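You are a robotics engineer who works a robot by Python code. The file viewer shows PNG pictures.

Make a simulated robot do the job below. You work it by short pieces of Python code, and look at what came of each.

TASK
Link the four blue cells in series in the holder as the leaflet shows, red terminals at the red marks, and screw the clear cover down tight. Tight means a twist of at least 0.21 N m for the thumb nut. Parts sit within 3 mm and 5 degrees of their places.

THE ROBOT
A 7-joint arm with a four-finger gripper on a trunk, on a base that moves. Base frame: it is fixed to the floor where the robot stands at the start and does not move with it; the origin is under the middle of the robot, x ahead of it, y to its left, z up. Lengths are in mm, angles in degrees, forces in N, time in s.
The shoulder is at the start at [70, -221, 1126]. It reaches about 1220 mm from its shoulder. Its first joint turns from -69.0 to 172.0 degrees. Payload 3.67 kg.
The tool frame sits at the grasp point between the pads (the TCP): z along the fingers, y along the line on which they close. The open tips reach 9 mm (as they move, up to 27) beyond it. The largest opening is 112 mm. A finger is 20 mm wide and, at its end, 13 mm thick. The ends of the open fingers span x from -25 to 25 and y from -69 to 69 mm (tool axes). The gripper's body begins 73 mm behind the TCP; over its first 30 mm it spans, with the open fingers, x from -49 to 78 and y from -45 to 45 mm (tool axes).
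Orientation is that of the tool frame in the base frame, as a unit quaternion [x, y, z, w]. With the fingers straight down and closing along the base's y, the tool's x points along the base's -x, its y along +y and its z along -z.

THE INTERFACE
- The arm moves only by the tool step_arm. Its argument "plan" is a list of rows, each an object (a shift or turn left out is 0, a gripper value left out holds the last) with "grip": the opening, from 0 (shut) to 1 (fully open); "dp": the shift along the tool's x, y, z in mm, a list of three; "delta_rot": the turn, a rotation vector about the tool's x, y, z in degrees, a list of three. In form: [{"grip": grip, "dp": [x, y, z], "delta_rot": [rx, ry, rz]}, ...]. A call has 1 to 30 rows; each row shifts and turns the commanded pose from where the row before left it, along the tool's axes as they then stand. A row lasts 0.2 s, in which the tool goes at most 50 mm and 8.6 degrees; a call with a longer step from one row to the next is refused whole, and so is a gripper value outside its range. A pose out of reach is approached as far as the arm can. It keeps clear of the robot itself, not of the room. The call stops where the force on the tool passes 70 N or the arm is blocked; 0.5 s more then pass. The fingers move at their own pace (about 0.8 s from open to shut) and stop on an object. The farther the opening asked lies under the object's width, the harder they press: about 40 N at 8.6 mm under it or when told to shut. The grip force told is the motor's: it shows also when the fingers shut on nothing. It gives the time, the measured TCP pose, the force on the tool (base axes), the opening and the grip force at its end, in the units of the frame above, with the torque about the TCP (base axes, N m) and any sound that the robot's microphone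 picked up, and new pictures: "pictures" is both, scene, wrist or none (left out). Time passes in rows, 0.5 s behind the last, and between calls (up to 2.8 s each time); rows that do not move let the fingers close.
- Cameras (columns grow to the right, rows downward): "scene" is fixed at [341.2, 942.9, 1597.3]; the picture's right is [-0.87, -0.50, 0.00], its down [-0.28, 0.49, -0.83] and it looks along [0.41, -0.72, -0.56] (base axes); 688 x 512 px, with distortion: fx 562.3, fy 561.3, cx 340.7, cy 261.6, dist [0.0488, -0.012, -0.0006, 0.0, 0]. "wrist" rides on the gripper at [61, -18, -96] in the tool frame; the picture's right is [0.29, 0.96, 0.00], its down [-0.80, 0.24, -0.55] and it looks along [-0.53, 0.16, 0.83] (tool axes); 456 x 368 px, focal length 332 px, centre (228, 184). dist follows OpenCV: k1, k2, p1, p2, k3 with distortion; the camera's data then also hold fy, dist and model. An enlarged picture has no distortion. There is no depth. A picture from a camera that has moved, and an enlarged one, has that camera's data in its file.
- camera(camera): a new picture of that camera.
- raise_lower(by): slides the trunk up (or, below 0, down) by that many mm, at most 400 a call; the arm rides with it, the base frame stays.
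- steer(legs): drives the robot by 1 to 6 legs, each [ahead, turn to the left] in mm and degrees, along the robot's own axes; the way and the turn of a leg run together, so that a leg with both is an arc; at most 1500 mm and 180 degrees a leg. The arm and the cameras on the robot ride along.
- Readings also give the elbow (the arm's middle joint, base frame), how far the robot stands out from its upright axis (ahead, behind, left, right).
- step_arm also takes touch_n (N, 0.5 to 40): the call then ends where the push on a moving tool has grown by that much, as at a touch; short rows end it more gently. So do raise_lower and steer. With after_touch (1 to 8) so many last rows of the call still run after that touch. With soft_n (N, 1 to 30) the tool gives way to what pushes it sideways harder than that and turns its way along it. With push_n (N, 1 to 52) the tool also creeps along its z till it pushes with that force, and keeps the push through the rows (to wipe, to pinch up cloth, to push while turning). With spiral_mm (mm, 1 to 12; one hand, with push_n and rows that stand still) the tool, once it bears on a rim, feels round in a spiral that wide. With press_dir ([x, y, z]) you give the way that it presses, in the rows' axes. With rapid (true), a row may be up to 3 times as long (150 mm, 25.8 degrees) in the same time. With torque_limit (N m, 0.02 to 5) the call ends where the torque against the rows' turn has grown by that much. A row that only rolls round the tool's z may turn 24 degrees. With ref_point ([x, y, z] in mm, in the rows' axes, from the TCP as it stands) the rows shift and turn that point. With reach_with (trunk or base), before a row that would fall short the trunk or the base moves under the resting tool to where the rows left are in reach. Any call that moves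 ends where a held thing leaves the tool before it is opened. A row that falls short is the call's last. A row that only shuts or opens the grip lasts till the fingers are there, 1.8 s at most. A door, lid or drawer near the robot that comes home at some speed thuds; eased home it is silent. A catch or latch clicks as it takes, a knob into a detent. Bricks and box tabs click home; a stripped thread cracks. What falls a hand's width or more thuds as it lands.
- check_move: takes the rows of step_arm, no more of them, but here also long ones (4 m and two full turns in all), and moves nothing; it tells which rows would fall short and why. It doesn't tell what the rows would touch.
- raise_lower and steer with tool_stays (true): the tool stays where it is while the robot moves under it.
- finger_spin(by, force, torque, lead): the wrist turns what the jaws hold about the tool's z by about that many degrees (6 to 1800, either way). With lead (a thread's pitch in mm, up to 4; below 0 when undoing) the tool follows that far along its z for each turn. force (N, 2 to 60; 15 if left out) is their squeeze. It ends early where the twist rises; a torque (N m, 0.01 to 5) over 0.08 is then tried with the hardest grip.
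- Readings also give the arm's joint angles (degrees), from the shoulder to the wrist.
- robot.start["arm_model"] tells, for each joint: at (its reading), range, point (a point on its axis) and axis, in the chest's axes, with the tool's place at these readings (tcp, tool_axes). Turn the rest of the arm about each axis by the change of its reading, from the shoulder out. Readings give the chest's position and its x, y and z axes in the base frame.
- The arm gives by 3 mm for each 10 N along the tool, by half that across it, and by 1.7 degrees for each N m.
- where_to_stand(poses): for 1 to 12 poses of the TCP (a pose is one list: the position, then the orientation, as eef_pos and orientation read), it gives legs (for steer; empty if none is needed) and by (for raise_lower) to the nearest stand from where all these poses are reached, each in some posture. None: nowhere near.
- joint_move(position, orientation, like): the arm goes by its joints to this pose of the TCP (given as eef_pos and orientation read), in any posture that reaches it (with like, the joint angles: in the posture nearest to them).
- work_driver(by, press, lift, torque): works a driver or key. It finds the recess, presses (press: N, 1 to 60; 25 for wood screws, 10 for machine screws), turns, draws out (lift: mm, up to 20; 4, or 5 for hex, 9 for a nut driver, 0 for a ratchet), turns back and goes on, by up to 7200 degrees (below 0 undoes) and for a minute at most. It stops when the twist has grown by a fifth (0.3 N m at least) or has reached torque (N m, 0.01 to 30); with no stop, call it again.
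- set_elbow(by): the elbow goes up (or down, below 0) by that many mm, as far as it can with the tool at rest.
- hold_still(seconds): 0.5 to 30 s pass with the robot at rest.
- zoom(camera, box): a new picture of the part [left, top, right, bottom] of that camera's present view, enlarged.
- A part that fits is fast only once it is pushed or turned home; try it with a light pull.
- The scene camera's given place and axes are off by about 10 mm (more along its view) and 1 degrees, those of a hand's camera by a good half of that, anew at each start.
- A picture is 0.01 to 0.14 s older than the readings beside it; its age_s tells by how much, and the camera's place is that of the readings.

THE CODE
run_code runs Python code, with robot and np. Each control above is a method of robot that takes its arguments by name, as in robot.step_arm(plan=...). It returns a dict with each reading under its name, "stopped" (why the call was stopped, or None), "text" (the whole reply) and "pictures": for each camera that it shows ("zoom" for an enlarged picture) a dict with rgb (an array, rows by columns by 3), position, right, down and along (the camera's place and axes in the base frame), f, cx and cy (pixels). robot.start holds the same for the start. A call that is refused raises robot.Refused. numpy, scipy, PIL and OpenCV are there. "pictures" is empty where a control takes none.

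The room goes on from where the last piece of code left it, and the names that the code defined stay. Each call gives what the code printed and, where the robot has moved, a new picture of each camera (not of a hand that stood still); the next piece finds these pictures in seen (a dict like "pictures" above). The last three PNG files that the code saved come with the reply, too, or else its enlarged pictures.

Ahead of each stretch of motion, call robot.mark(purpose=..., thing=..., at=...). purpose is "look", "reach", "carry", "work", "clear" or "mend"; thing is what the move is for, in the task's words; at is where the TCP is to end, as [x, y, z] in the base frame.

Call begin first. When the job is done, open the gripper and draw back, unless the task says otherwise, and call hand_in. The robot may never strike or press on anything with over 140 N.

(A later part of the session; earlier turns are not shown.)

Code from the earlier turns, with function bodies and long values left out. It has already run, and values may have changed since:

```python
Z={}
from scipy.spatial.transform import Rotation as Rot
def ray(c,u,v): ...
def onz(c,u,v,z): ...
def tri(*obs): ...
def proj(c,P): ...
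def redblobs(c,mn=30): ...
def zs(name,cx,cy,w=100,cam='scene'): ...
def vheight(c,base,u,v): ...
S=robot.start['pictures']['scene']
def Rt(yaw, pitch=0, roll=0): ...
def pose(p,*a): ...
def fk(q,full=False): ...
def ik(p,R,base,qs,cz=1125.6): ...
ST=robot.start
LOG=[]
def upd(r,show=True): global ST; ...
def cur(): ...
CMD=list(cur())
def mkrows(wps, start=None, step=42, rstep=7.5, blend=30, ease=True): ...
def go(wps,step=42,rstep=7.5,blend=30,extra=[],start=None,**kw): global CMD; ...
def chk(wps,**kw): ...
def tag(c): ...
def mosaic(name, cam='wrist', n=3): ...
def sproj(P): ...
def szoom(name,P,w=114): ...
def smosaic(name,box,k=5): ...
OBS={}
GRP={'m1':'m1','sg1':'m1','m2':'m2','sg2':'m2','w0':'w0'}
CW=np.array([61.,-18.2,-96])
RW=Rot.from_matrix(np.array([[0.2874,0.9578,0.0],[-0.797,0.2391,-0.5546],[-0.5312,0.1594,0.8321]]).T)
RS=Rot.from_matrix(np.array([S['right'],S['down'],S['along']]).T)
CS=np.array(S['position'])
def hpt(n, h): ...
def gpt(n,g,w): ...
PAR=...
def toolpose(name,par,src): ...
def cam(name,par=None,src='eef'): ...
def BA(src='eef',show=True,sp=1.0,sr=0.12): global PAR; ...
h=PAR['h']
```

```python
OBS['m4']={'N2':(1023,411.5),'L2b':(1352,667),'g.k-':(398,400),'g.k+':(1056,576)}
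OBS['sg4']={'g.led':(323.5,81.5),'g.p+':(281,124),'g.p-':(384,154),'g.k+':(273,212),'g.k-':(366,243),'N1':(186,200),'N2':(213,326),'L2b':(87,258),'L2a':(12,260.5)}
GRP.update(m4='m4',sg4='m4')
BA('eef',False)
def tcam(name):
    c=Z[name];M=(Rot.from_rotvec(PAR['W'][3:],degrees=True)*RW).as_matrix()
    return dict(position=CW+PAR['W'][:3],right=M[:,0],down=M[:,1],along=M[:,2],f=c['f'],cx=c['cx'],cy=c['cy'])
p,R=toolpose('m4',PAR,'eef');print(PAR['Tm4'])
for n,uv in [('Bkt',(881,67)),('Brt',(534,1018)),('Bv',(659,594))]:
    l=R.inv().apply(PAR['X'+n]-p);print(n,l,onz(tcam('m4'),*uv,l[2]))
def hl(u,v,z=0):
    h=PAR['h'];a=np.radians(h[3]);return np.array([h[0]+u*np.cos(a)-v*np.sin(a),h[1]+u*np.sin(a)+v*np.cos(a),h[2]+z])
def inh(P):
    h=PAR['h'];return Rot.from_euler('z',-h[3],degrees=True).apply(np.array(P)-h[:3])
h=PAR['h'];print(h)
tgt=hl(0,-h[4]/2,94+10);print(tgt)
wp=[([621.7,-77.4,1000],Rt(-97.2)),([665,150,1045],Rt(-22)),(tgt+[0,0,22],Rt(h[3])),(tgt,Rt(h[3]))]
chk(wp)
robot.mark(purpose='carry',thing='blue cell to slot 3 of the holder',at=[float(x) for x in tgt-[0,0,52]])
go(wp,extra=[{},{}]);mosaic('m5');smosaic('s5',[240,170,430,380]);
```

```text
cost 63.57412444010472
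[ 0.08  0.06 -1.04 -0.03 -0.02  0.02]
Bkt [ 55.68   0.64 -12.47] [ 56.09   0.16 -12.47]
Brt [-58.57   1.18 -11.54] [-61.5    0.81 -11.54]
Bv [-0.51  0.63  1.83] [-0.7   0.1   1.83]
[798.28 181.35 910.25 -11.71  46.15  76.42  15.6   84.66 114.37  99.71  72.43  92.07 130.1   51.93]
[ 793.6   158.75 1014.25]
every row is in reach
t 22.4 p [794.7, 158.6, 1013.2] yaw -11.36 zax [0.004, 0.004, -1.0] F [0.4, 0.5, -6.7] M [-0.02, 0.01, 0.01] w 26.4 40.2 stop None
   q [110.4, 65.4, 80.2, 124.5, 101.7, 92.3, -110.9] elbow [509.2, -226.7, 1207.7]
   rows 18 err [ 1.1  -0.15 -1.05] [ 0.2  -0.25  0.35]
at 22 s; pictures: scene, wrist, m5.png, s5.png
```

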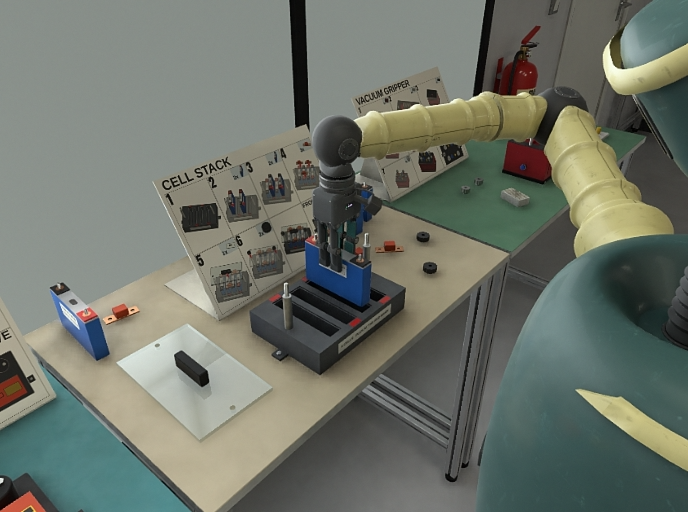

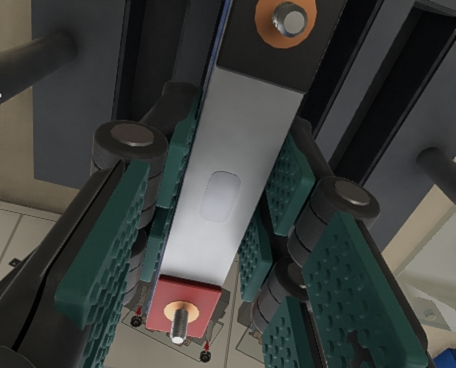

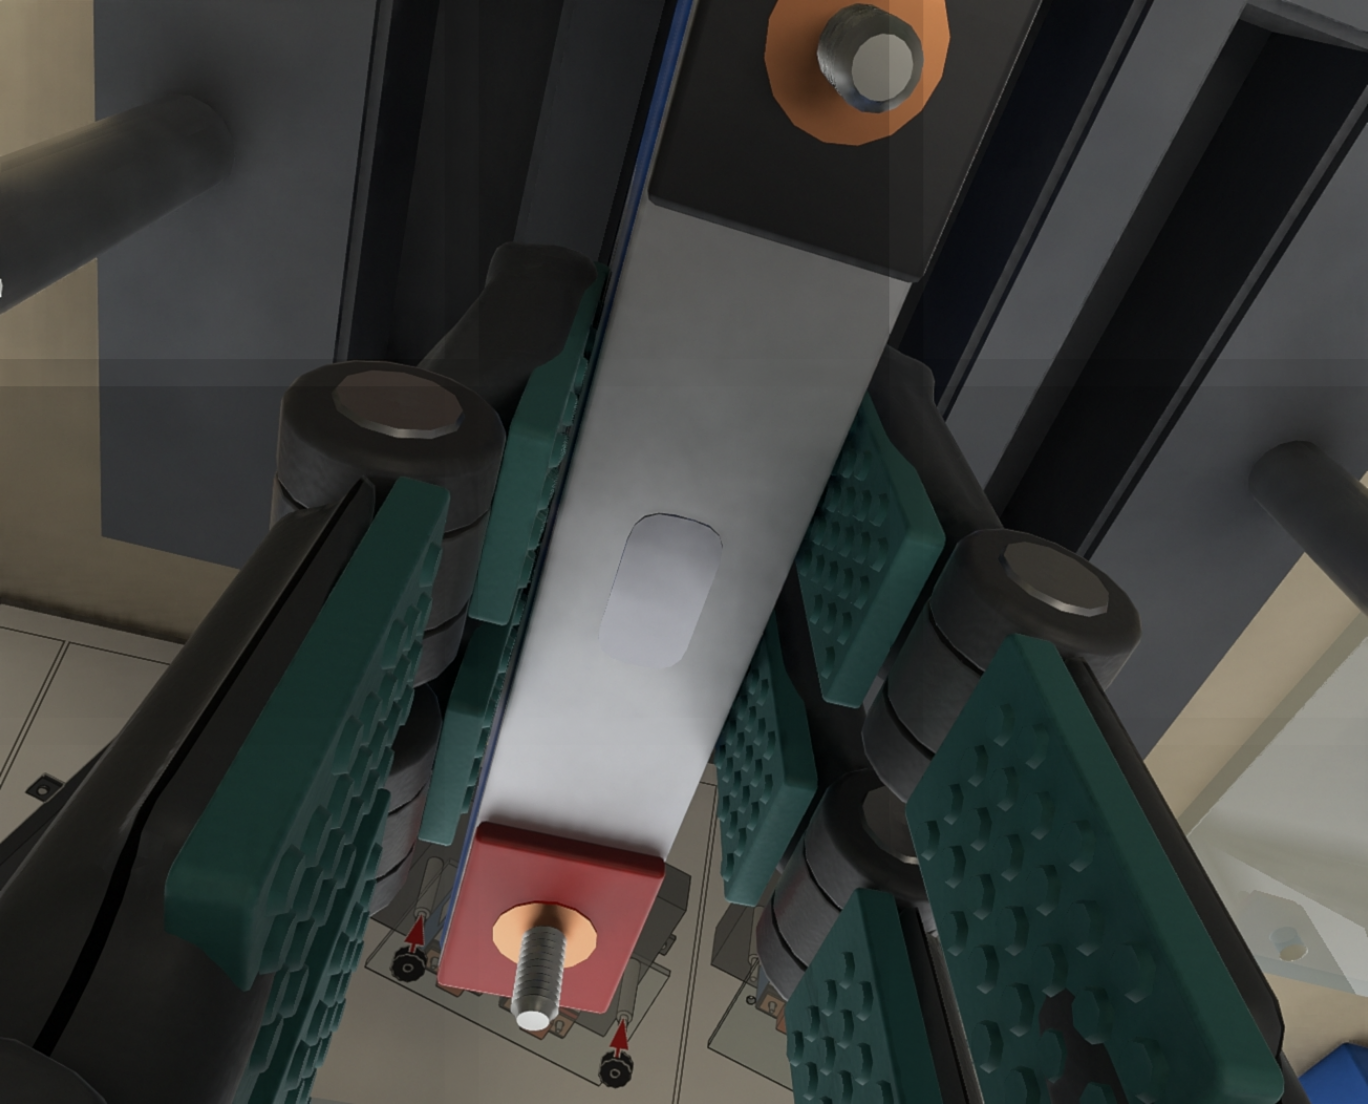

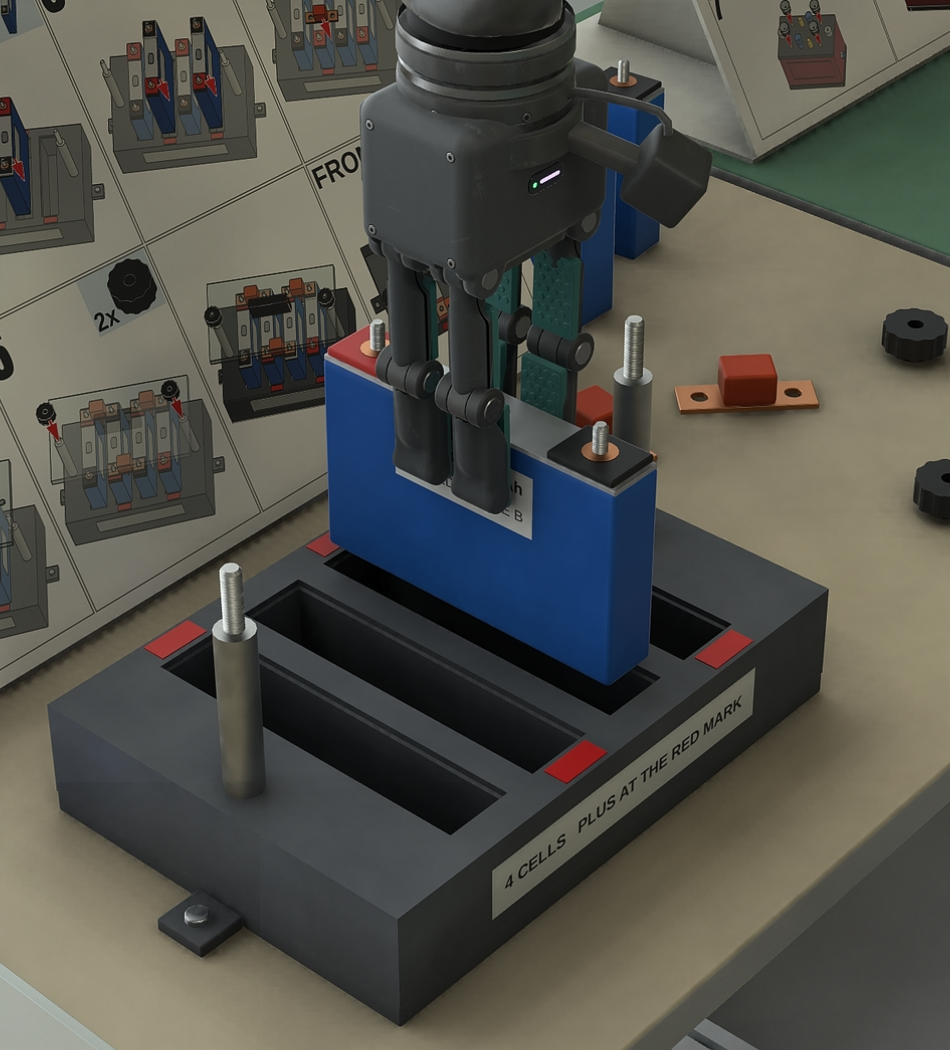

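```python
OBS['m5']={'FRt':(101,536),'s1nR':(1249,1)}
OBS['s5']={'g.led':(535,185.5),'g.p+':(490,280),'g.p-':(590,224),'g.k+':(490,408),'g.k-':(585,351.5),'L2b':(792.5,393)}
GRP.update(m5='m5',s5='m5')
for src in ['cam','eef']:
    BA(src,False);print(PAR['h'][:4],PAR['W'],PAR['Tm5'])
    p,R=toolpose('m5',PAR,src)
    print('tcp',inh(p),'bottom',inh(p+R.apply([-.7,0,93])),'ends',inh(p+R.apply([73.3,0,93])),inh(p+R.apply([-74.7,0,93])))
    zb=(p+R.apply([0,0,93]))[2]
    print([inh(onz(cam('s5'),*uv,zb)) for uv in [(610,687),(650,657),(330,543)]])
    print([inh(onz(cam('m5',src=src),*uv,PAR['h'][2])) for uv in [(378,0),(333,360),(94,0),(1087,556),(1305,553),(1143,756)]])
    print([inh(tri((cam('s5'),*a),(cam('m5',src=src),*b))[0]) for a,b in [((600,425),(882,67)),((377,322),(533,1020))]])
print(PAR['h'])
```

```text
cost 70.32786197759043
[797.8  182.09 911.59 -11.81] [-0.19  3.1   7.91  0.55  0.86 -0.01] [-0.68  0.54 -0.07  0.01  0.1   0.19]
tcp [  0.19 -23.72 102.06] bottom [  1.01 -23.53   9.06] ends [-72.99 -24.39   8.96] [ 75.   -22.68   9.16]
[array([-72.58, -11.87,   9.06]), array([-72.46, -36.81,   9.06]), array([ 75.85, -10.99,   9.06])]
[array([-32.93, -85.32,   0.  ]), array([ 33.87, -85.08,   0.  ]), array([ -18.7 , -130.77,    0.  ]), array([30.13, 84.05,  0.  ]), array([ 14.58, 130.66,   0.  ]), array([ 81.07, 129.56,   0.  ])]
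[array([-55.57, -24.22, 115.76]), array([ 56.71, -23.04, 117.13])]
cost 72.81070109470589
[798.66 181.53 910.31 -11.75] [-0.13  3.18  7.7   0.63  0.89 -0.02] [-0.74 -0.36 -0.67 -0.04  0.1   0.24]
tcp [  0.14 -23.76 102.22] bottom [  1.03 -23.44   9.23] ends [-72.97 -24.24   9.07] [ 75.02 -22.63   9.38]
[array([-72.81, -11.72,   9.23]), array([-72.69, -36.7 ,   9.23]), array([ 75.83, -10.89,   9.23])]
[array([-33.02, -85.42,   0.  ]), array([ 33.91, -85.21,   0.  ]), array([ -18.78, -130.95,    0.  ]), array([30.23, 84.25,  0.  ]), array([ 14.67, 130.96,   0.  ]), array([ 81.31, 129.86,   0.  ])]
[array([-55.7 , -24.22, 115.92]), array([ 56.82, -23.08, 117.3 ])]
[798.66 181.53 910.31 -11.75  46.2   76.49  15.6   84.74 114.46  99.8   72.49  92.15 130.24  52.02]
at 22 s; pictures: none, as the robot has not moved
```

```python
def RH(): return Rot.from_euler('z',PAR['h'][3],degrees=True)
def corr(p,R,pt,Rtg):
    # command that takes the measured tool pose (p,R) to (pt,Rtg)
    return CMD[0]+(pt-p),Rtg*R.inv()*CMD[1]
h=PAR['h']
pc,Rc=corr(p,R,hl(-0.5,-h[4]/2,98),Rt(h[3]));print(pc-CMD[0],(Rc*CMD[1].inv()).as_rotvec(degrees=True))
def rowsto(pts,start=None):
    p,R=start if start is not None else CMD;rows=[]
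    for w in pts:
        pn,Rn=np.array(w[0],float),w[1]
        row={'dp':[float(x) for x in R.inv().apply(pn-p)],'delta_rot':[float(x) for x in (R.inv()*Rn).as_rotvec(degrees=True)]}
        if len(w)>2 and w[2] is not None: row['grip']=float(w[2])/112
        rows.append(row);p,R=pn,Rn
    return rows
def run(pts,extra=[],**kw):
    global CMD
    r=upd(robot.step_arm(plan=rowsto(pts)+extra,**kw));CMD=[np.array(pts[-1][0],float),pts[-1][1]]
    p,R=cur();print('   err',p-CMD[0],(R*CMD[1].inv()).as_rotvec(degrees=True),'inh',inh(p))
    if r['stopped'] or 'push_n' in kw or 'soft_n' in kw: CMD=list(cur());print(r['text'].split('clock')[0], r['text'].split('chest axes')[1].split('\n',1)[1:])
    return r
dz=lambda z:np.array([0,0,float(z)])
run([(pc-dz(z),Rc) for z in [0,3,6,9,13,18,23,28,33,38,42,45,47,49,50.5,52,53.5,55,56.5,58]],touch_n=9)
smosaic('s6',[240,170,430,380]);
```

```text
[-0.49  0.78 -4.22] [-0.17  0.15 -0.62]
t 23.3 p [793.0, 158.4, 1004.9] yaw -12.40 zax [-0.002, 0.0, -1.0] F [0.3, 0.1, -0.2] M [0.02, 0.0, -0.01] w 0.0 32.1 stop stopped in row 3: the held thing left the tool; the commanded pose is now the measured one
   q [110.0, 65.3, 79.6, 124.6, 101.3, 91.8, -109.9] elbow [508.0, -227.5, 1202.5]
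   err [-0.11 -1.13 52.88] [ 0.18 -0.04 -0.07] inh [ -0.83 -23.8   94.59]
 ['stopped in row 3: the held thing left the tool; the commanded pose is now the measured one']
at 23 s; pictures: scene, wrist, s6.png
```

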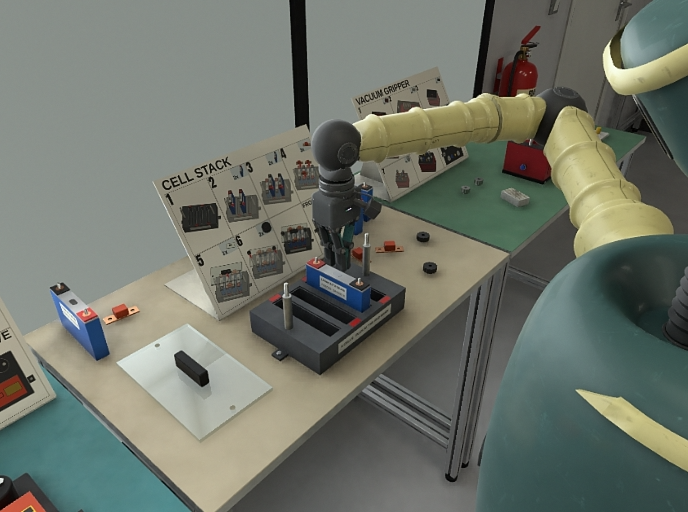

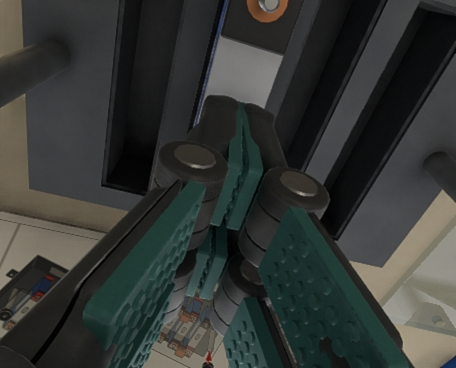

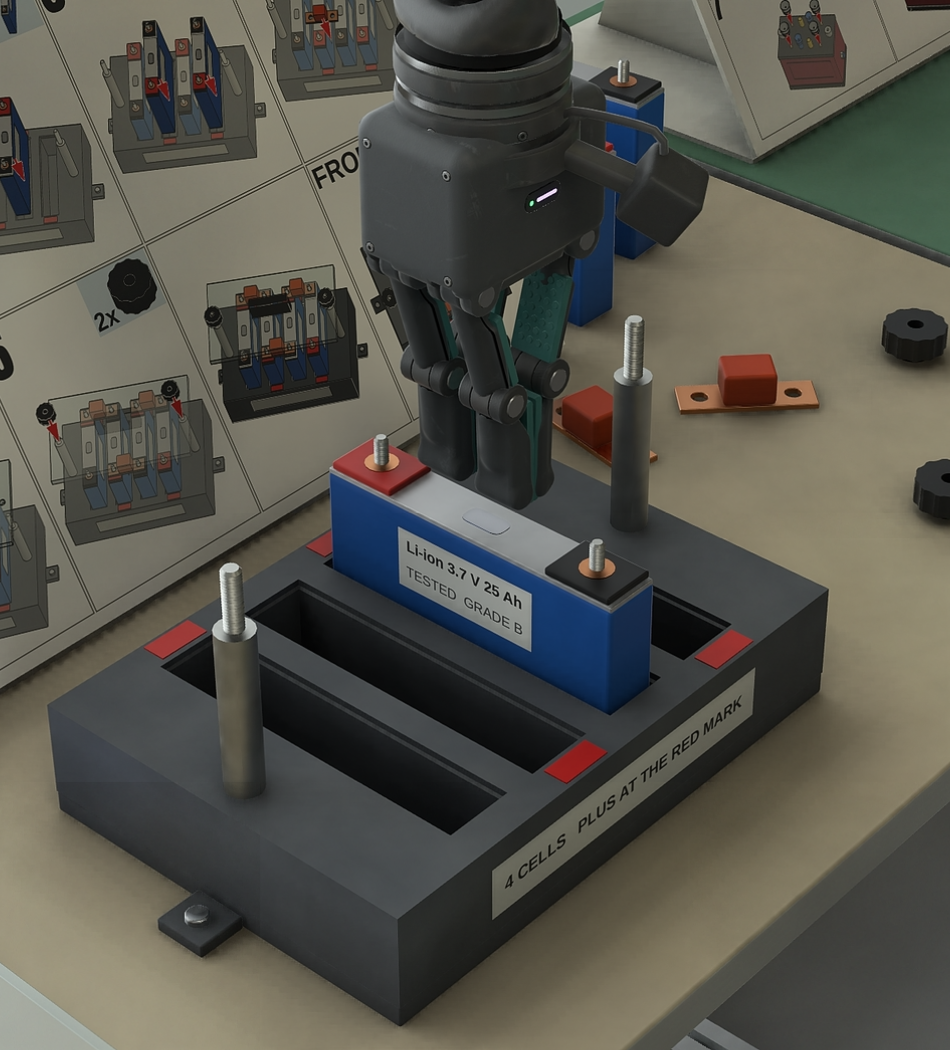

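```python
print(ST['text'])
print(rowsto([(pc-dz(z),Rc) for z in [0,3,6]],start=(tgt,Rt(-11.71))))
mosaic('m6');
c=cam('s6')
def onv(c,u,v,vv):
    o,d=ray(c,u,v);o=inh(o);d=RH().inv().apply(d);return o+d*(vv-o[1])/d[1]
print([onv(c,*uv,-23.1) for uv in [(596.5,542),(381,437.5),(596,568),(381,462),(486,521)]])
```

```text
clock: 23.3
eef_pos: [793.0, 158.4, 1004.9]
orientation: [0.108, 0.994, 0.0, -0.001]
contact_force: [0.3, 0.1, -0.2]
moment: [0.02, 0.0, -0.01]
gripper_width: 0.0
gripper_force: 32.1
joint angles: [110.0, 65.3, 79.6, 124.6, 101.3, 91.8, -109.9]
elbow: [508.0, -227.5, 1202.5]
joints allow a turn about the tool's z of: [280.0, -60.0]
trunk travel left (down, up): [-574.0, 266.0]
robot x, y, heading: [215.0, 457.6, -1.1]
stands out: [643.0, 280.0, 300.0, 764.0]
chest position: [212.2, 457.1, 1126.5]
chest axes: [[0.9999, -0.0171, -0.0004], [0.0171, 0.9999, 0.0008], [0.0004, -0.0008, 1.0]]
stopped in row 3: the held thing left the tool; the commanded pose is now the measured one
[{'dp': [0.6392579273472682, 0.6597878199998225, 4.224534523245553], 'delta_rot': [0.19463584339619544, 0.11771932674689242, 0.6232035567303562]}, {'dp': [-0.006108208314913682, 0.010224402355583001, 2.9999763584714554], 'delta_rot': [0.0, 0.0, 0.0]}, {'dp': [-0.006108208314913682, 0.010224402355583001, 2.9999763584714554], 'delta_rot': [0.0, 0.0, 0.0]}]
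[array([-55.54, -23.1 ,  63.55]), array([ 56.53, -23.1 ,  63.51]), array([-55.57, -23.1 ,  51.39]), array([ 56.93, -23.1 ,  51.51]), array([  0.45, -23.1 ,  47.98])]
at 23 s; pictures: m6.png
```

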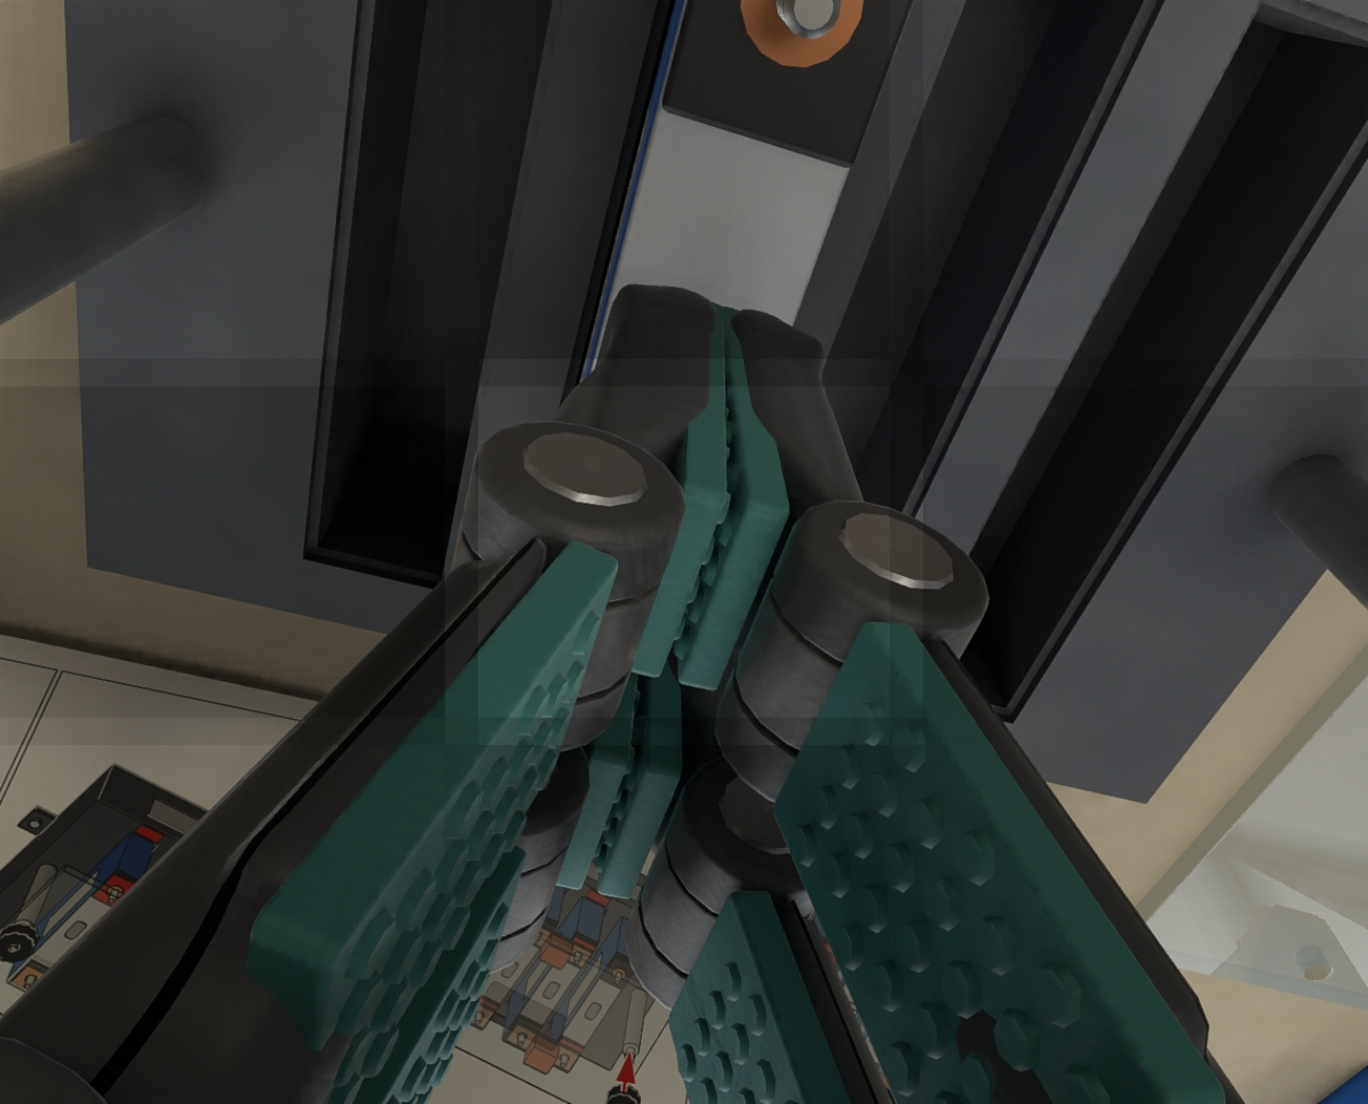

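```python
OBS['m6']={'FRt':(88,567),'s1nR':(1261,1.5),'s4fR':(304,559),'s1fL':(1014,723),'FLt':(1146,804),'g.k-':(585,465),'g.k+':(898,547),'g.t+25':(726,305),'c3kt':(813,12)}
OBS['s6']={'g.led':(531.5,203.5),'g.p+':(486.5,298),'g.p-':(587.5,242),'g.k+':(514.5,406),'g.k-':(559,378.5),'c3kt':(596.5,542)}
GRP.update(m6='m6',s6='m6')
p0,R0=cur()
robot.mark(purpose='mend',thing='blue cell in slot 3 (press home after it slipped)',at=[float(x) for x in p0-dz(20)])
run([(p0-dz(z),R0) for z in [5,10,14,16,17.5,19,20.5,22,23.5,25,26.5,28]],touch_n=12)
szoom('s7',hl(0,-23,50),114);c=cam('s7')
print([proj(c,hl(*q)) for q in [(-55.54,-23.1,63.55),(56.53,-23.1,63.5)]])
```

```text
t 26.1 p [792.8, 160.6, 987.2] yaw -12.40 zax [0.0, 0.0, -1.0] F [-0.2, 0.2, 0.9] M [-0.02, -0.03, 0.0] w 0.0 32.2 stop stopped in row 11: the force on the tool changed by as much as was asked; the commanded pose now lies on the row's line, as far along as the tool got
   q [109.0, 65.4, 78.4, 125.1, 99.7, 90.2, -109.8] elbow [504.9, -227.3, 1199.3]
   err [-0.2  2.2 10.3] [-0.01 -0.11  0.  ] inh [ -1.48 -21.69  76.89]
 ["stopped in row 11: the force on the tool changed by as much as was asked; the commanded pose now lies on the row's line, as far along as the tool got"]
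[array([465.7, 289.2]), array([207.1 , 163.82])]
at 26 s; pictures: scene, wrist, s7.png
```

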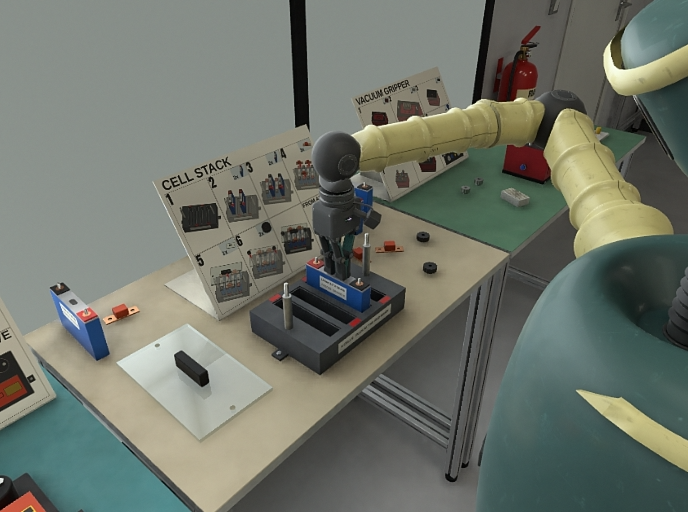

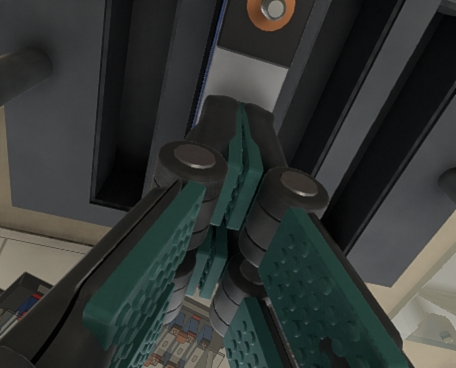

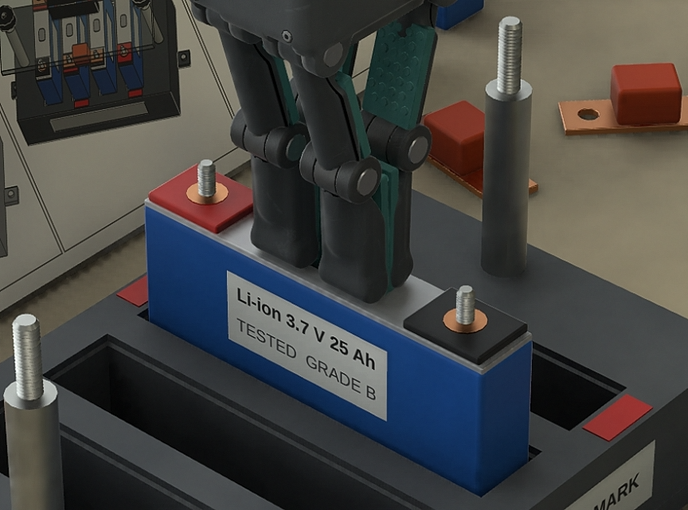

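```python
mosaic('m7')
for k in ['w0','m1','m2','m3','m4','m5','m6','m7']:
    GRP.setdefault(k,k);p,R=toolpose(k,{'T'+k:np.zeros(6)},'cam');print(k,p-Z[k]['tcp'],(R*Rot.from_quat(Z[k]['quat']).inv()).as_rotvec(degrees=True))
print([(l['chest position']) for l in LOG])
```

```text
w0 [ 0.8   0.22 -0.2 ] [ 0.01 -0.11 -0.  ]
m1 [-0.47  0.08  2.15] [-0.02  0.08  0.06]
m2 [-1.33  1.46  2.04] [ 0.09  0.12 -0.13]
m3 [-0.82  1.24  0.2 ] [ 0.04  0.06 -0.02]
m4 [-0.57  0.82 -0.37] [ 0.18 -0.07  0.03]
m5 [-0.89 -0.31  0.52] [-0.12  0.06  0.02]
m6 [-0.29  0.97  0.39] [ 0.06 -0.01  0.07]
m7 [ 1.6  -1.01  0.33] [ 0.07 -0.02  0.18]
[[212.0, 457.6, 1125.6], [212.0, 457.2, 1125.9], [212.2, 455.9, 1124.4], [212.2, 455.9, 1124.4], [212.2, 455.9, 1124.4], [212.1, 455.7, 1125.3], [212.3, 457.0, 1126.4], [212.2, 457.1, 1126.5], [211.9, 457.5, 1126.3]]
at 26 s; pictures: m7.png
```

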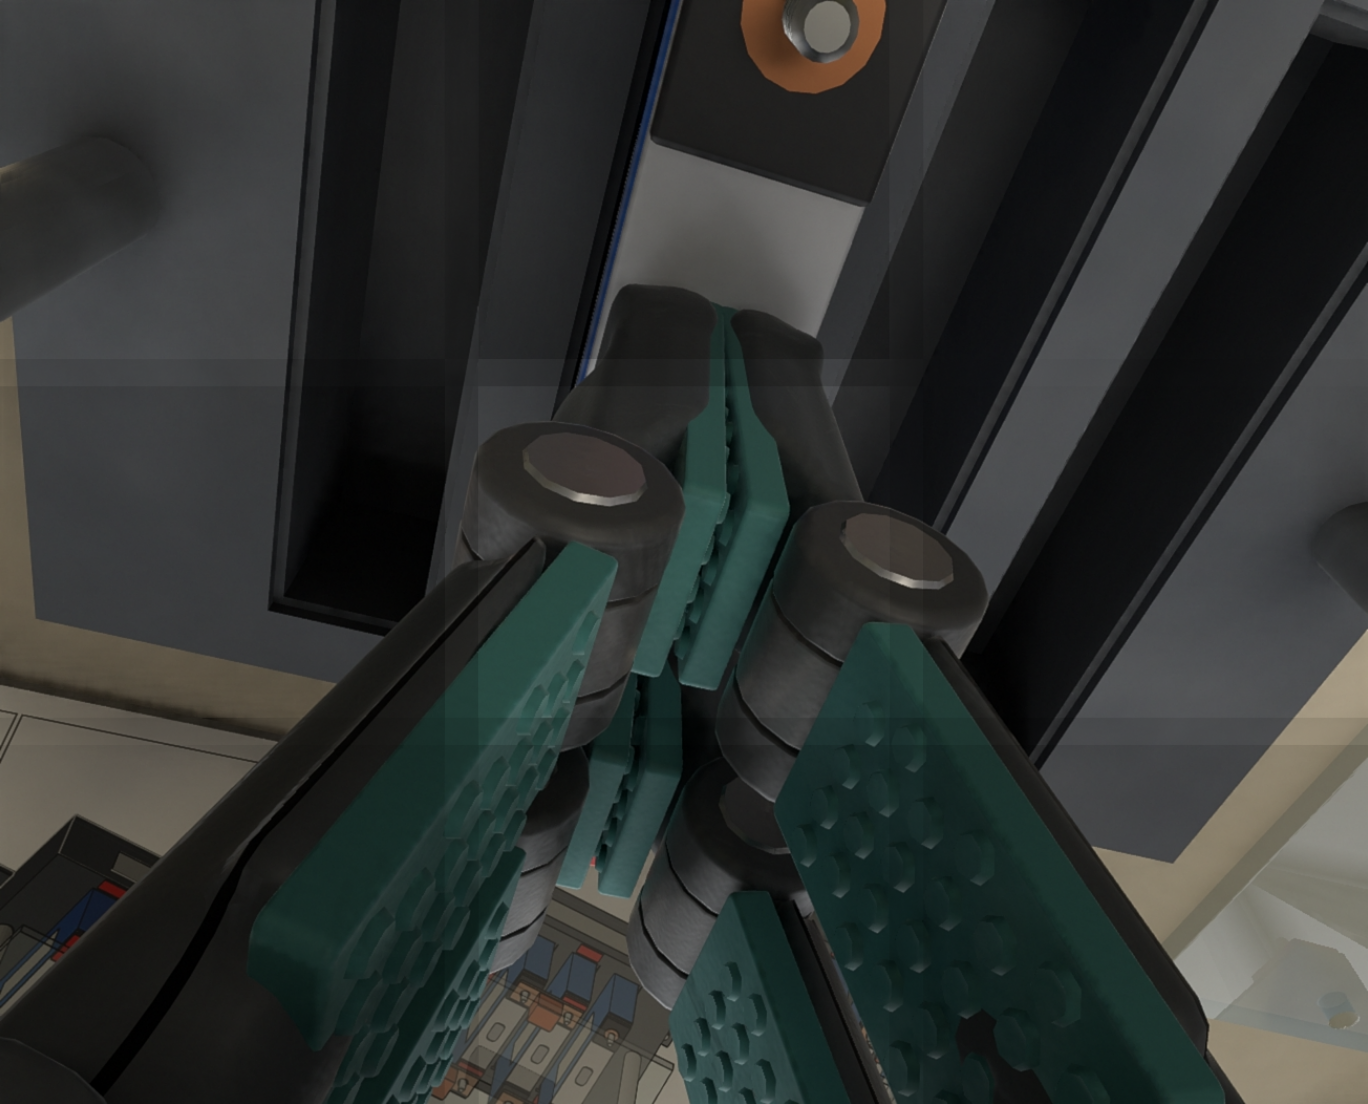

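```python
OBS['m7']={'FRt':(36,618),'s4fR':(268,610),'FLt':(1173,863),'c3kt':(826,26)}
OBS['s7']={'g.p+':(333,56),'g.k+':(367,184),'g.k-':(419.5,151),'c3kt':(465,289.5)}
GRP.update(m7='m7',s7='m7')
def rawpose(c):
    if 'raw' not in c:
        p1,R1=c['tcp'],Rot.from_quat(c['quat'])
        R2=Rot.from_matrix(np.array([c['right'],c['down'],c['along']]).T)*RW.inv()
        R=Rot.concatenate([R1,R2]).mean();p2=c['position']-R.apply(CW);c['raw']=((p1+p2)/2,R)
    return c['raw']
def toolpose(name,par=None,src=None):
    par=PAR if par is None else par
    p,R=rawpose(Z[GRP.get(name,name)]);d=par.get('T'+GRP.get(name,name),np.zeros(6));return p+d[:3],Rot.from_rotvec(d[3:],degrees=True)*R
def cam(name,par=None,src=None):
    par=PAR if par is None else par;c=Z[name]
    if c['cam']=='scene': C=CS+par['S'][:3];R=Rot.from_rotvec(par['S'][3:],degrees=True)*RS
    else:
        p,Rr=toolpose(name,par);C=p+Rr.apply(CW+par['W'][:3]);R=Rr*Rot.from_rotvec(par['W'][3:],degrees=True)*RW
    M=R.as_matrix();return dict(position=C,right=M[:,0],down=M[:,1],along=M[:,2],f=c['f'],cx=c['cx'],cy=c['cy'],rgb=c['rgb'])
BA(sp=.6,sr=.07)
h=PAR['h'];T=h[2]-h[13];print('table',T)
for n,c,pts,zz in [('A','cA',[(310,217),(152,61)],[94.3,94.3]),('C','cC',[(282,154),(179,123)],[94.3,91]),('D','cC',[(132,18),(342,81)],[94.3,94.3]),('B','cB',[(465,82),(326,213)],[94.3,94.3])]:
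    p=[onz(cam(c),*q,T+z_) for q,z_ in zip(pts,zz)];print(n,p,np.linalg.norm(p[0]-p[1]),np.degrees(np.arctan2(*(p[0]-p[1])[[1,0]])))
SS=dict(S);SS.update({k:cam('s2')[k] for k in ['position','right','down','along']})
bl=onz(cam('left'),517,153,T);br=onz(cam('s2'),564,353,T);print(bl,br)
e=(br-bl)/np.linalg.norm(br-bl);print(np.degrees(np.arctan2(e[1],e[0]))+90)
for b,q in [(bl,(154,177)),(br,(305,125))]:
    o,d=ray(SS,*q);t=((b-o)@e)/(d@e);print(o+t*d)
```

```text
cost 107.70613685386026
s2 rms 0.88 [('s4nR', [-0.2, -2.4])]
cC rms 0.55 []
m1 rms 1.17 []
m2 rms 0.99 []
w0 rms 0.72 []
sg1 rms 1.35 [('g.p-', [3.8, -0.3])]
sg2 rms 1.02 []
m3 rms 1.54 []
sg3 rms 0.76 []
m4 rms 0.76 []
sg4 rms 1.37 [('g.p+', [0.8, -3.8])]
m5 rms 0.75 []
s5 rms 1.50 [('g.k+', [4.5, 1.1])]
m6 rms 3.70 [('s1nR', [0.3, -5.6]), ('g.k+', [10.4, 2.7])]
s6 rms 1.05 []
m7 rms 0.28 []
s7 rms 0.93 []
S [ 3.94  8.45 -7.82 -0.51 -0.32 -0.74] +- [1.54 1.69 1.59 0.05 0.05 0.08]
W [-0.35  3.31  7.92  0.63  0.91  0.  ] +- [0.25 0.15 0.82 0.05 0.06 0.07]
h [797.93 181.58 911.38 -11.78  46.12  76.14  15.57  84.46 114.12  99.56  72.33  91.75 130.02  52.06] +- [0.44 0.33 0.99 0.07 0.11 0.17]
g [  28.12    6.27 -107.01   25.68   28.07  -76.6    26.14   13.08   55.14   48.57    0.41] +- [0.62 0.39 0.93 0.42 0.18 0.87]
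Tm1 [ 0.16 -0.35  0.47 -0.04  0.01 -0.06] +- [0.35 0.4  0.36 0.05 0.05 0.05]
Tm2 [ 0.17 -0.17 -0.13 -0.03 -0.   -0.03] +- [0.3  0.34 0.32 0.05 0.05 0.05]
Tw0 [ 0.49  0.27  0.68  0.04 -0.12  0.  ] +- [0.63 0.53 0.65 0.07 0.08 0.06]
XBkt [628.96 -22.3  963.83] +- [0.36 0.55 1.1 ]
XBkw [628.64 -21.71 953.94] +- [0.36 0.54 1.09]
XBrt [ 615.15 -135.43  962.43] +- [0.44 1.54 1.46]
XBrw [ 614.85 -133.03  953.25] +- [0.44 1.42 1.44]
XBv [621.88 -77.83 949.34] +- [0.4  0.79 1.18]
XBb1 [643.49  -9.22 855.94] +- [0.51 1.14 1.65]
XBb2 [618.53  -4.24 859.01] +- [0.48 1.06 1.58]
XN1 [ 748.31 -191.23  881.46] +- [2.26 6.18 4.33]
XN2 [685.42 -79.05 875.37] +- [0.46 0.66 1.18]
XL2a [ 824.25 -106.29  861.83] +- [0.73 0.9  1.19]
XL2b [ 786.34 -131.97  861.62] +- [0.74 0.94 1.21]
Tm3 [-0.1  -0.33  0.18  0.    0.   -0.01] +- [0.35 0.43 0.41 0.07 0.06 0.06]
Tm4 [ 0.19  0.16 -0.42 -0.02 -0.01  0.01] +- [0.39 0.45 0.46 0.07 0.06 0.07]
Tm5 [-1.04 -0.06 -0.26 -0.02  0.05  0.1 ] +- [0.35 0.33 0.33 0.06 0.06 0.07]
Tm6 [0.22 0.3  0.62 0.04 0.12 0.05] +- [0.33 0.31 0.33 0.06 0.07 0.05]
Tm7 [-0.33  0.14 -1.48  0.    0.02 -0.02] +- [0.33 0.31 0.36 0.05 0.06 0.05]
Xc3kt [738.23 171.1  975.36] +- [0.37 0.31 1.  ]
table 859.3242455066604
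A [array([1128.16,  477.34,  953.62]), array([1236.42,  446.96,  953.62])] 112.4425503347847 164.32662729241696
C [array([ 922.36, -157.47,  953.62]), array([ 976.7 , -167.48,  950.32])] 55.35184737367735 169.5623968857696
D [array([1042.74, -242.32,  953.62]), array([ 931.95, -230.64,  953.62])] 111.4048117989763 -6.019738713105724
B [array([ 614.7 , -133.09,  953.62]), array([628.69, -22.63, 953.62])] 111.34473864951896 -97.22193565522004
[993.   293.19 859.32] [ 902.97 -114.18  859.32]
-12.46186869091079
[1134.41  261.93 1132.28]
[1053.8  -147.51 1120.68]
at 26 s; pictures: none, as the robot has not moved
```

```python
CMD=[toolpose('m7')[0],CMD[1]]
wp=[([795,158,1052],Rt(-12),40),([870,-130,1060],Rt(-14),72)]
chk(wp+[([965,-234,1005],Rt(-6),46),([987,-236.5,950],Rt(-6),46),([987,-236.5,1060],Rt(-6),46)])
robot.mark(purpose='reach',thing='blue cell (far right)',at=[987,-236.5,951])
go(wp,blend=22);mosaic('m8');szoom('s8',cur()[0]+[0,0,40],150);
```

```text
every row is in reach
t 28.6 p [870.4, -129.3, 1060.7] yaw -13.67 zax [-0.004, -0.002, -1.0] F [-0.4, 0.7, -0.2] M [0.02, -0.02, 0.0] w 72.3 0.0 stop None
   q [115.0, 76.0, 77.5, 98.0, 97.5, 101.1, -145.3] elbow [420.5, -264.3, 1185.9]
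   rows 10 err [0.4 0.7 0.7] [-0.09  0.24  0.33]
at 29 s; pictures: scene, wrist, m8.png, s8.png
```

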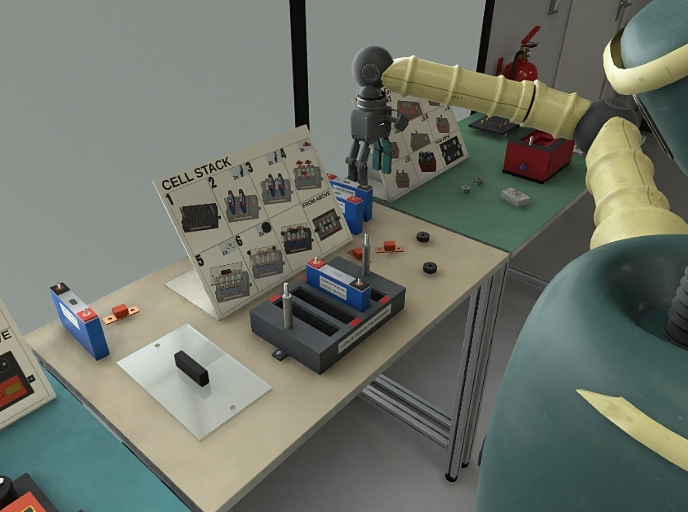

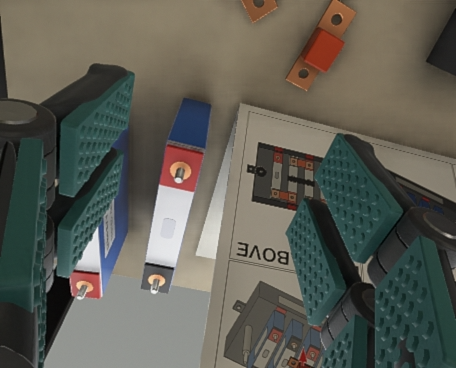

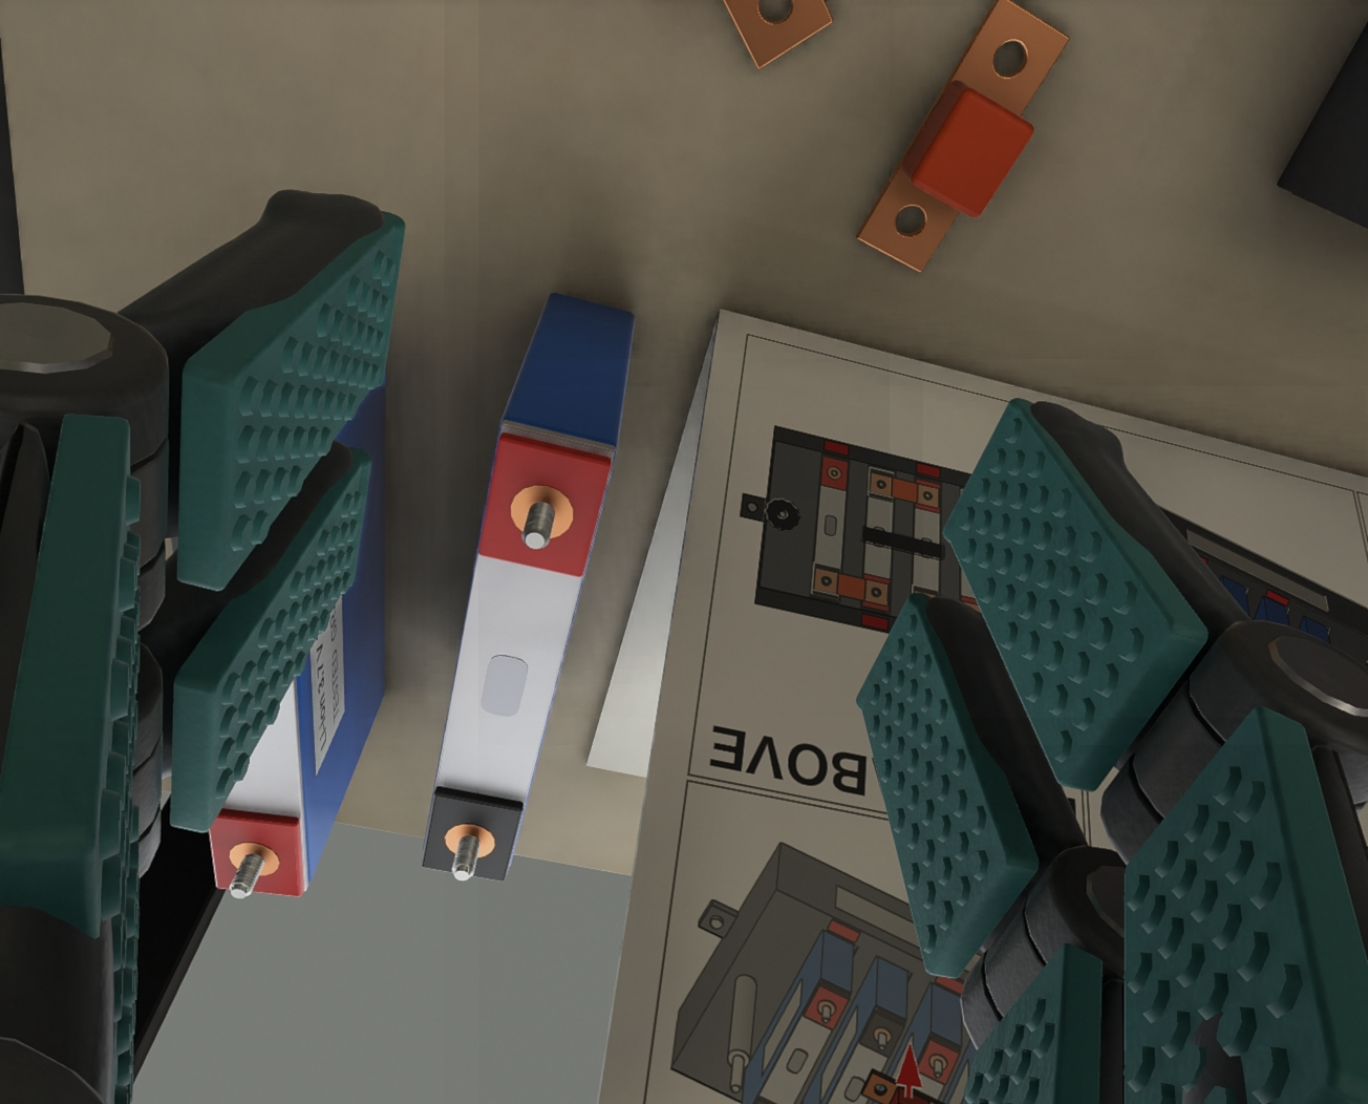

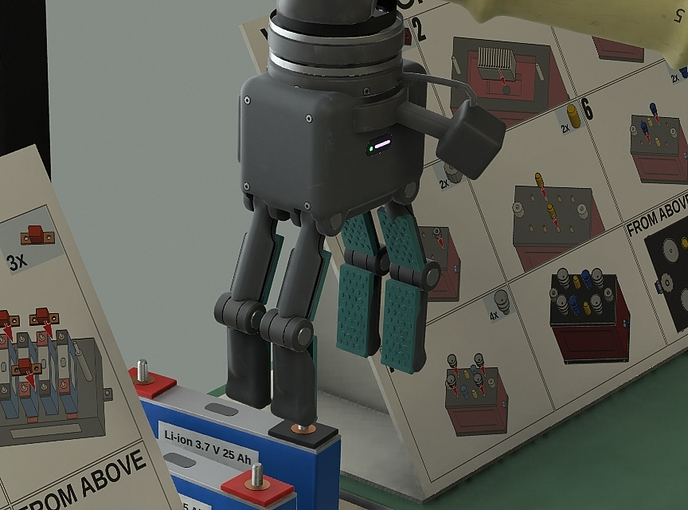

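```python
OBS['m8']=dict(Crw=(541.5,513),Crt=(535,541),Cv=(504.5,686),Drw=(254,860),Drt=(239,893),L2a=(775,6),LF1=(747,334),LF2=(688,777))
OBS['cC'].update(Crw=(282,154.5),Crt=(282,130),Drw=(132,18),Dkw=(342,81),Dkt=(342,58),Dv=(236,56.5))
OBS['s2'].update(Cv=(488.5,115.5),Drt=(447.5,9),LF1=(548,338),LF2=(446,92))
OBS['s8']={'g.led':(371.5,149),'g.p+':(336,221.5),'g.p-':(411,189),'g.k+':(304,336),'g.k-':(432.5,277)}
GRP.update(m8='m8',s8='m8')
BA(sp=.6,sr=.07,show='CDL')
h=PAR['h'];T=h[2]-h[13];print('table',T)
c=cam('m8')
Cr=onz(c,541.5,513,T+94.3);Ck=onz(c,469.5,841,T+94.3);print(Cr,Ck,np.linalg.norm(Cr-Ck),np.degrees(np.arctan2(*(Ck-Cr)[[1,0]])))
print('D',onz(c,254,860,T+94.3),onz(cam('cC'),342,81,T+94.3),onz(cam('cC'),132,18,T+94.3),onz(cam('cC'),236,56.5,T+90.5))
L3a=onz(c,1010,59,T+2.5);L3b=onz(c,910,221,T+2.5);print('L3',L3a,L3b,np.linalg.norm(L3a-L3b))
a,b=PAR['XLF1'],PAR['XLF2'];ev=np.array([np.sin(np.radians(12.4)),np.cos(np.radians(12.4)),0]);nl=np.cross(ev,b-a);nl/=np.linalg.norm(nl);print(nl)
Cc=(Cr+Ck)/2;RC=Rot.from_euler('z',np.arctan2(*(Ck-Cr)[[1,0]]))
for uv in [(721,310),(647,775),(598,1100)]:
    o,d=ray(c,*uv);X=o+d*((a-o)@nl)/(d@nl);print(X,RC.inv().apply(X-[Cc[0],Cc[1],T]))
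```

```text
cost 111.57043991077146
s2 rms 0.87 [('s4nR', [-0.2, -2.4])]
cC rms 0.41 []
m1 rms 1.16 []
m2 rms 0.97 []
w0 rms 0.69 []
sg1 rms 1.40 [('g.p-', [4.0, -0.4])]
sg2 rms 1.02 []
m3 rms 1.51 []
sg3 rms 0.77 []
m4 rms 0.75 []
sg4 rms 1.37 [('g.p+', [0.7, -3.8])]
m5 rms 0.83 []
s5 rms 1.48 [('g.k+', [4.4, 1.1])]
m6 rms 3.80 [('s1nR', [0.3, -5.8]), ('g.k-', [-9.0, -3.6]), ('g.k+', [10.6, 2.7])]
s6 rms 1.05 []
m7 rms 0.28 []
s7 rms 0.91 []
m8 rms 0.27 []
s8 rms 0.63 []
S [ 3.3   9.08 -7.7  -0.53 -0.33 -0.72] +- [1.36 1.51 1.54 0.05 0.05 0.07]
W [-0.35  3.28  7.97  0.62  0.89 -0.  ] +- [0.25 0.15 0.81 0.05 0.06 0.06]
h [798.11 181.58 911.24 -11.77  46.16  76.21  15.58  84.53 114.21  99.62  72.36  91.83 130.12  52.08] +- [0.39 0.31 0.98 0.07 0.1  0.16]
g [  28.23    6.26 -107.02   25.8    28.11  -76.65   26.09   13.11   55.27   48.43    0.39] +- [0.58 0.39 0.91 0.39 0.18 0.86]
Tm1 [ 0.13 -0.25  0.53 -0.05  0.02 -0.05] +- [0.34 0.38 0.35 0.05 0.05 0.05]
Tm2 [ 0.17 -0.16 -0.05 -0.03 -0.   -0.03] +- [0.29 0.34 0.31 0.05 0.05 0.05]
Tw0 [ 0.43  0.24  0.65  0.04 -0.11  0.  ] +- [0.61 0.53 0.64 0.07 0.07 0.06]
XL2a [ 824.63 -106.73  861.56] +- [0.5  0.55 1.01]
XL2b [ 786.62 -132.26  861.52] +- [0.67 0.87 1.17]
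Tm3 [-0.04 -0.45  0.21  0.    0.   -0.01] +- [0.33 0.41 0.39 0.07 0.06 0.06]
Tm4 [ 0.22  0.06 -0.34 -0.02 -0.01  0.  ] +- [0.38 0.43 0.44 0.07 0.06 0.07]
Tm5 [-0.94 -0.07 -0.24 -0.03  0.06  0.11] +- [0.32 0.31 0.32 0.06 0.07 0.07]
Tm6 [0.33 0.29 0.63 0.03 0.13 0.06] +- [0.31 0.29 0.32 0.06 0.07 0.05]
Tm7 [-0.23  0.13 -1.49 -0.01  0.02 -0.02] +- [0.31 0.29 0.35 0.05 0.06 0.05]
Tm8 [-0.25  0.16 -0.24  0.04 -0.03 -0.01] +- [0.43 0.5  0.43 0.07 0.06 0.07]
XCv [ 976.43 -167.63  950.39] +- [0.93 0.73 1.21]
XDrt [1043.58 -242.36  965.03] +- [1.34 1.08 1.32]
XLF1 [ 908.05 -107.    870.28] +- [0.69 0.65 1.23]
XLF2 [ 972.82 -120.33  983.75] +- [0.88 0.63 1.12]
XCrw [ 921.98 -156.35  954.15] +- [0.72 0.65 1.13]
XCrt [ 922.36 -156.35  965.41] +- [0.72 0.64 1.12]
XDrw [1043.11 -242.19  953.97] +- [1.21 1.04 1.25]
table 859.1636392277251
[ 922.36 -156.45  953.46] [1031.97 -179.5   953.46] 112.00728964615408 -11.876582059529138
D [1043.78 -242.49  953.46] [ 932.57 -231.29  953.46] [1043.51 -242.98  953.46] [ 987.85 -237.65  949.66]
L3 [833.36 -44.8  861.66] [875.51 -63.47 861.66] 46.10141187316732
[ 0.84 -0.19 -0.5 ]
[ 903.03 -114.83  864.76] [-83.49  36.75   5.6 ]
[ 971.42 -129.72  984.87] [-13.49  36.25 125.7 ]
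[1003.61 -136.19 1041.2 ] [ 19.34  36.55 182.03]
at 29 s; pictures: none, as the robot has not moved
```

```python
p,R=toolpose('m8')
pc,Rc=corr(p,R,np.array([987.7,-236.8,947]),Rt(-5.8));print(pc,(Rc*Rt(-5.8).inv()).as_rotvec(degrees=True))
go([(pc+[-14,1.4,62],Rc,42),(pc+dz(35),Rc,42),(pc,Rc,42)],step=32,extra=[{},{'grip':0.0}])
mosaic('m9');szoom('s9',cur()[0]+[0,0,0],150);
```

```text
[ 988.56 -237.79  946.77] [ 0.07 -0.2  -0.33]
t 31.4 p [990.3, -237.3, 947.4] yaw -6.07 zax [-0.002, 0.002, -1.0] F [0.6, 1.6, 0.3] M [-0.02, -0.3, -0.02] w 26.8 40.0 stop None
   q [103.5, 66.0, 74.8, 71.3, 96.2, 89.1, -170.4] elbow [509.9, -230.7, 1171.8]
   rows 10 err [1.74 0.49 0.63] [0.06 0.31 0.05]
at 31 s; pictures: scene, wrist, m9.png, s9.png
```

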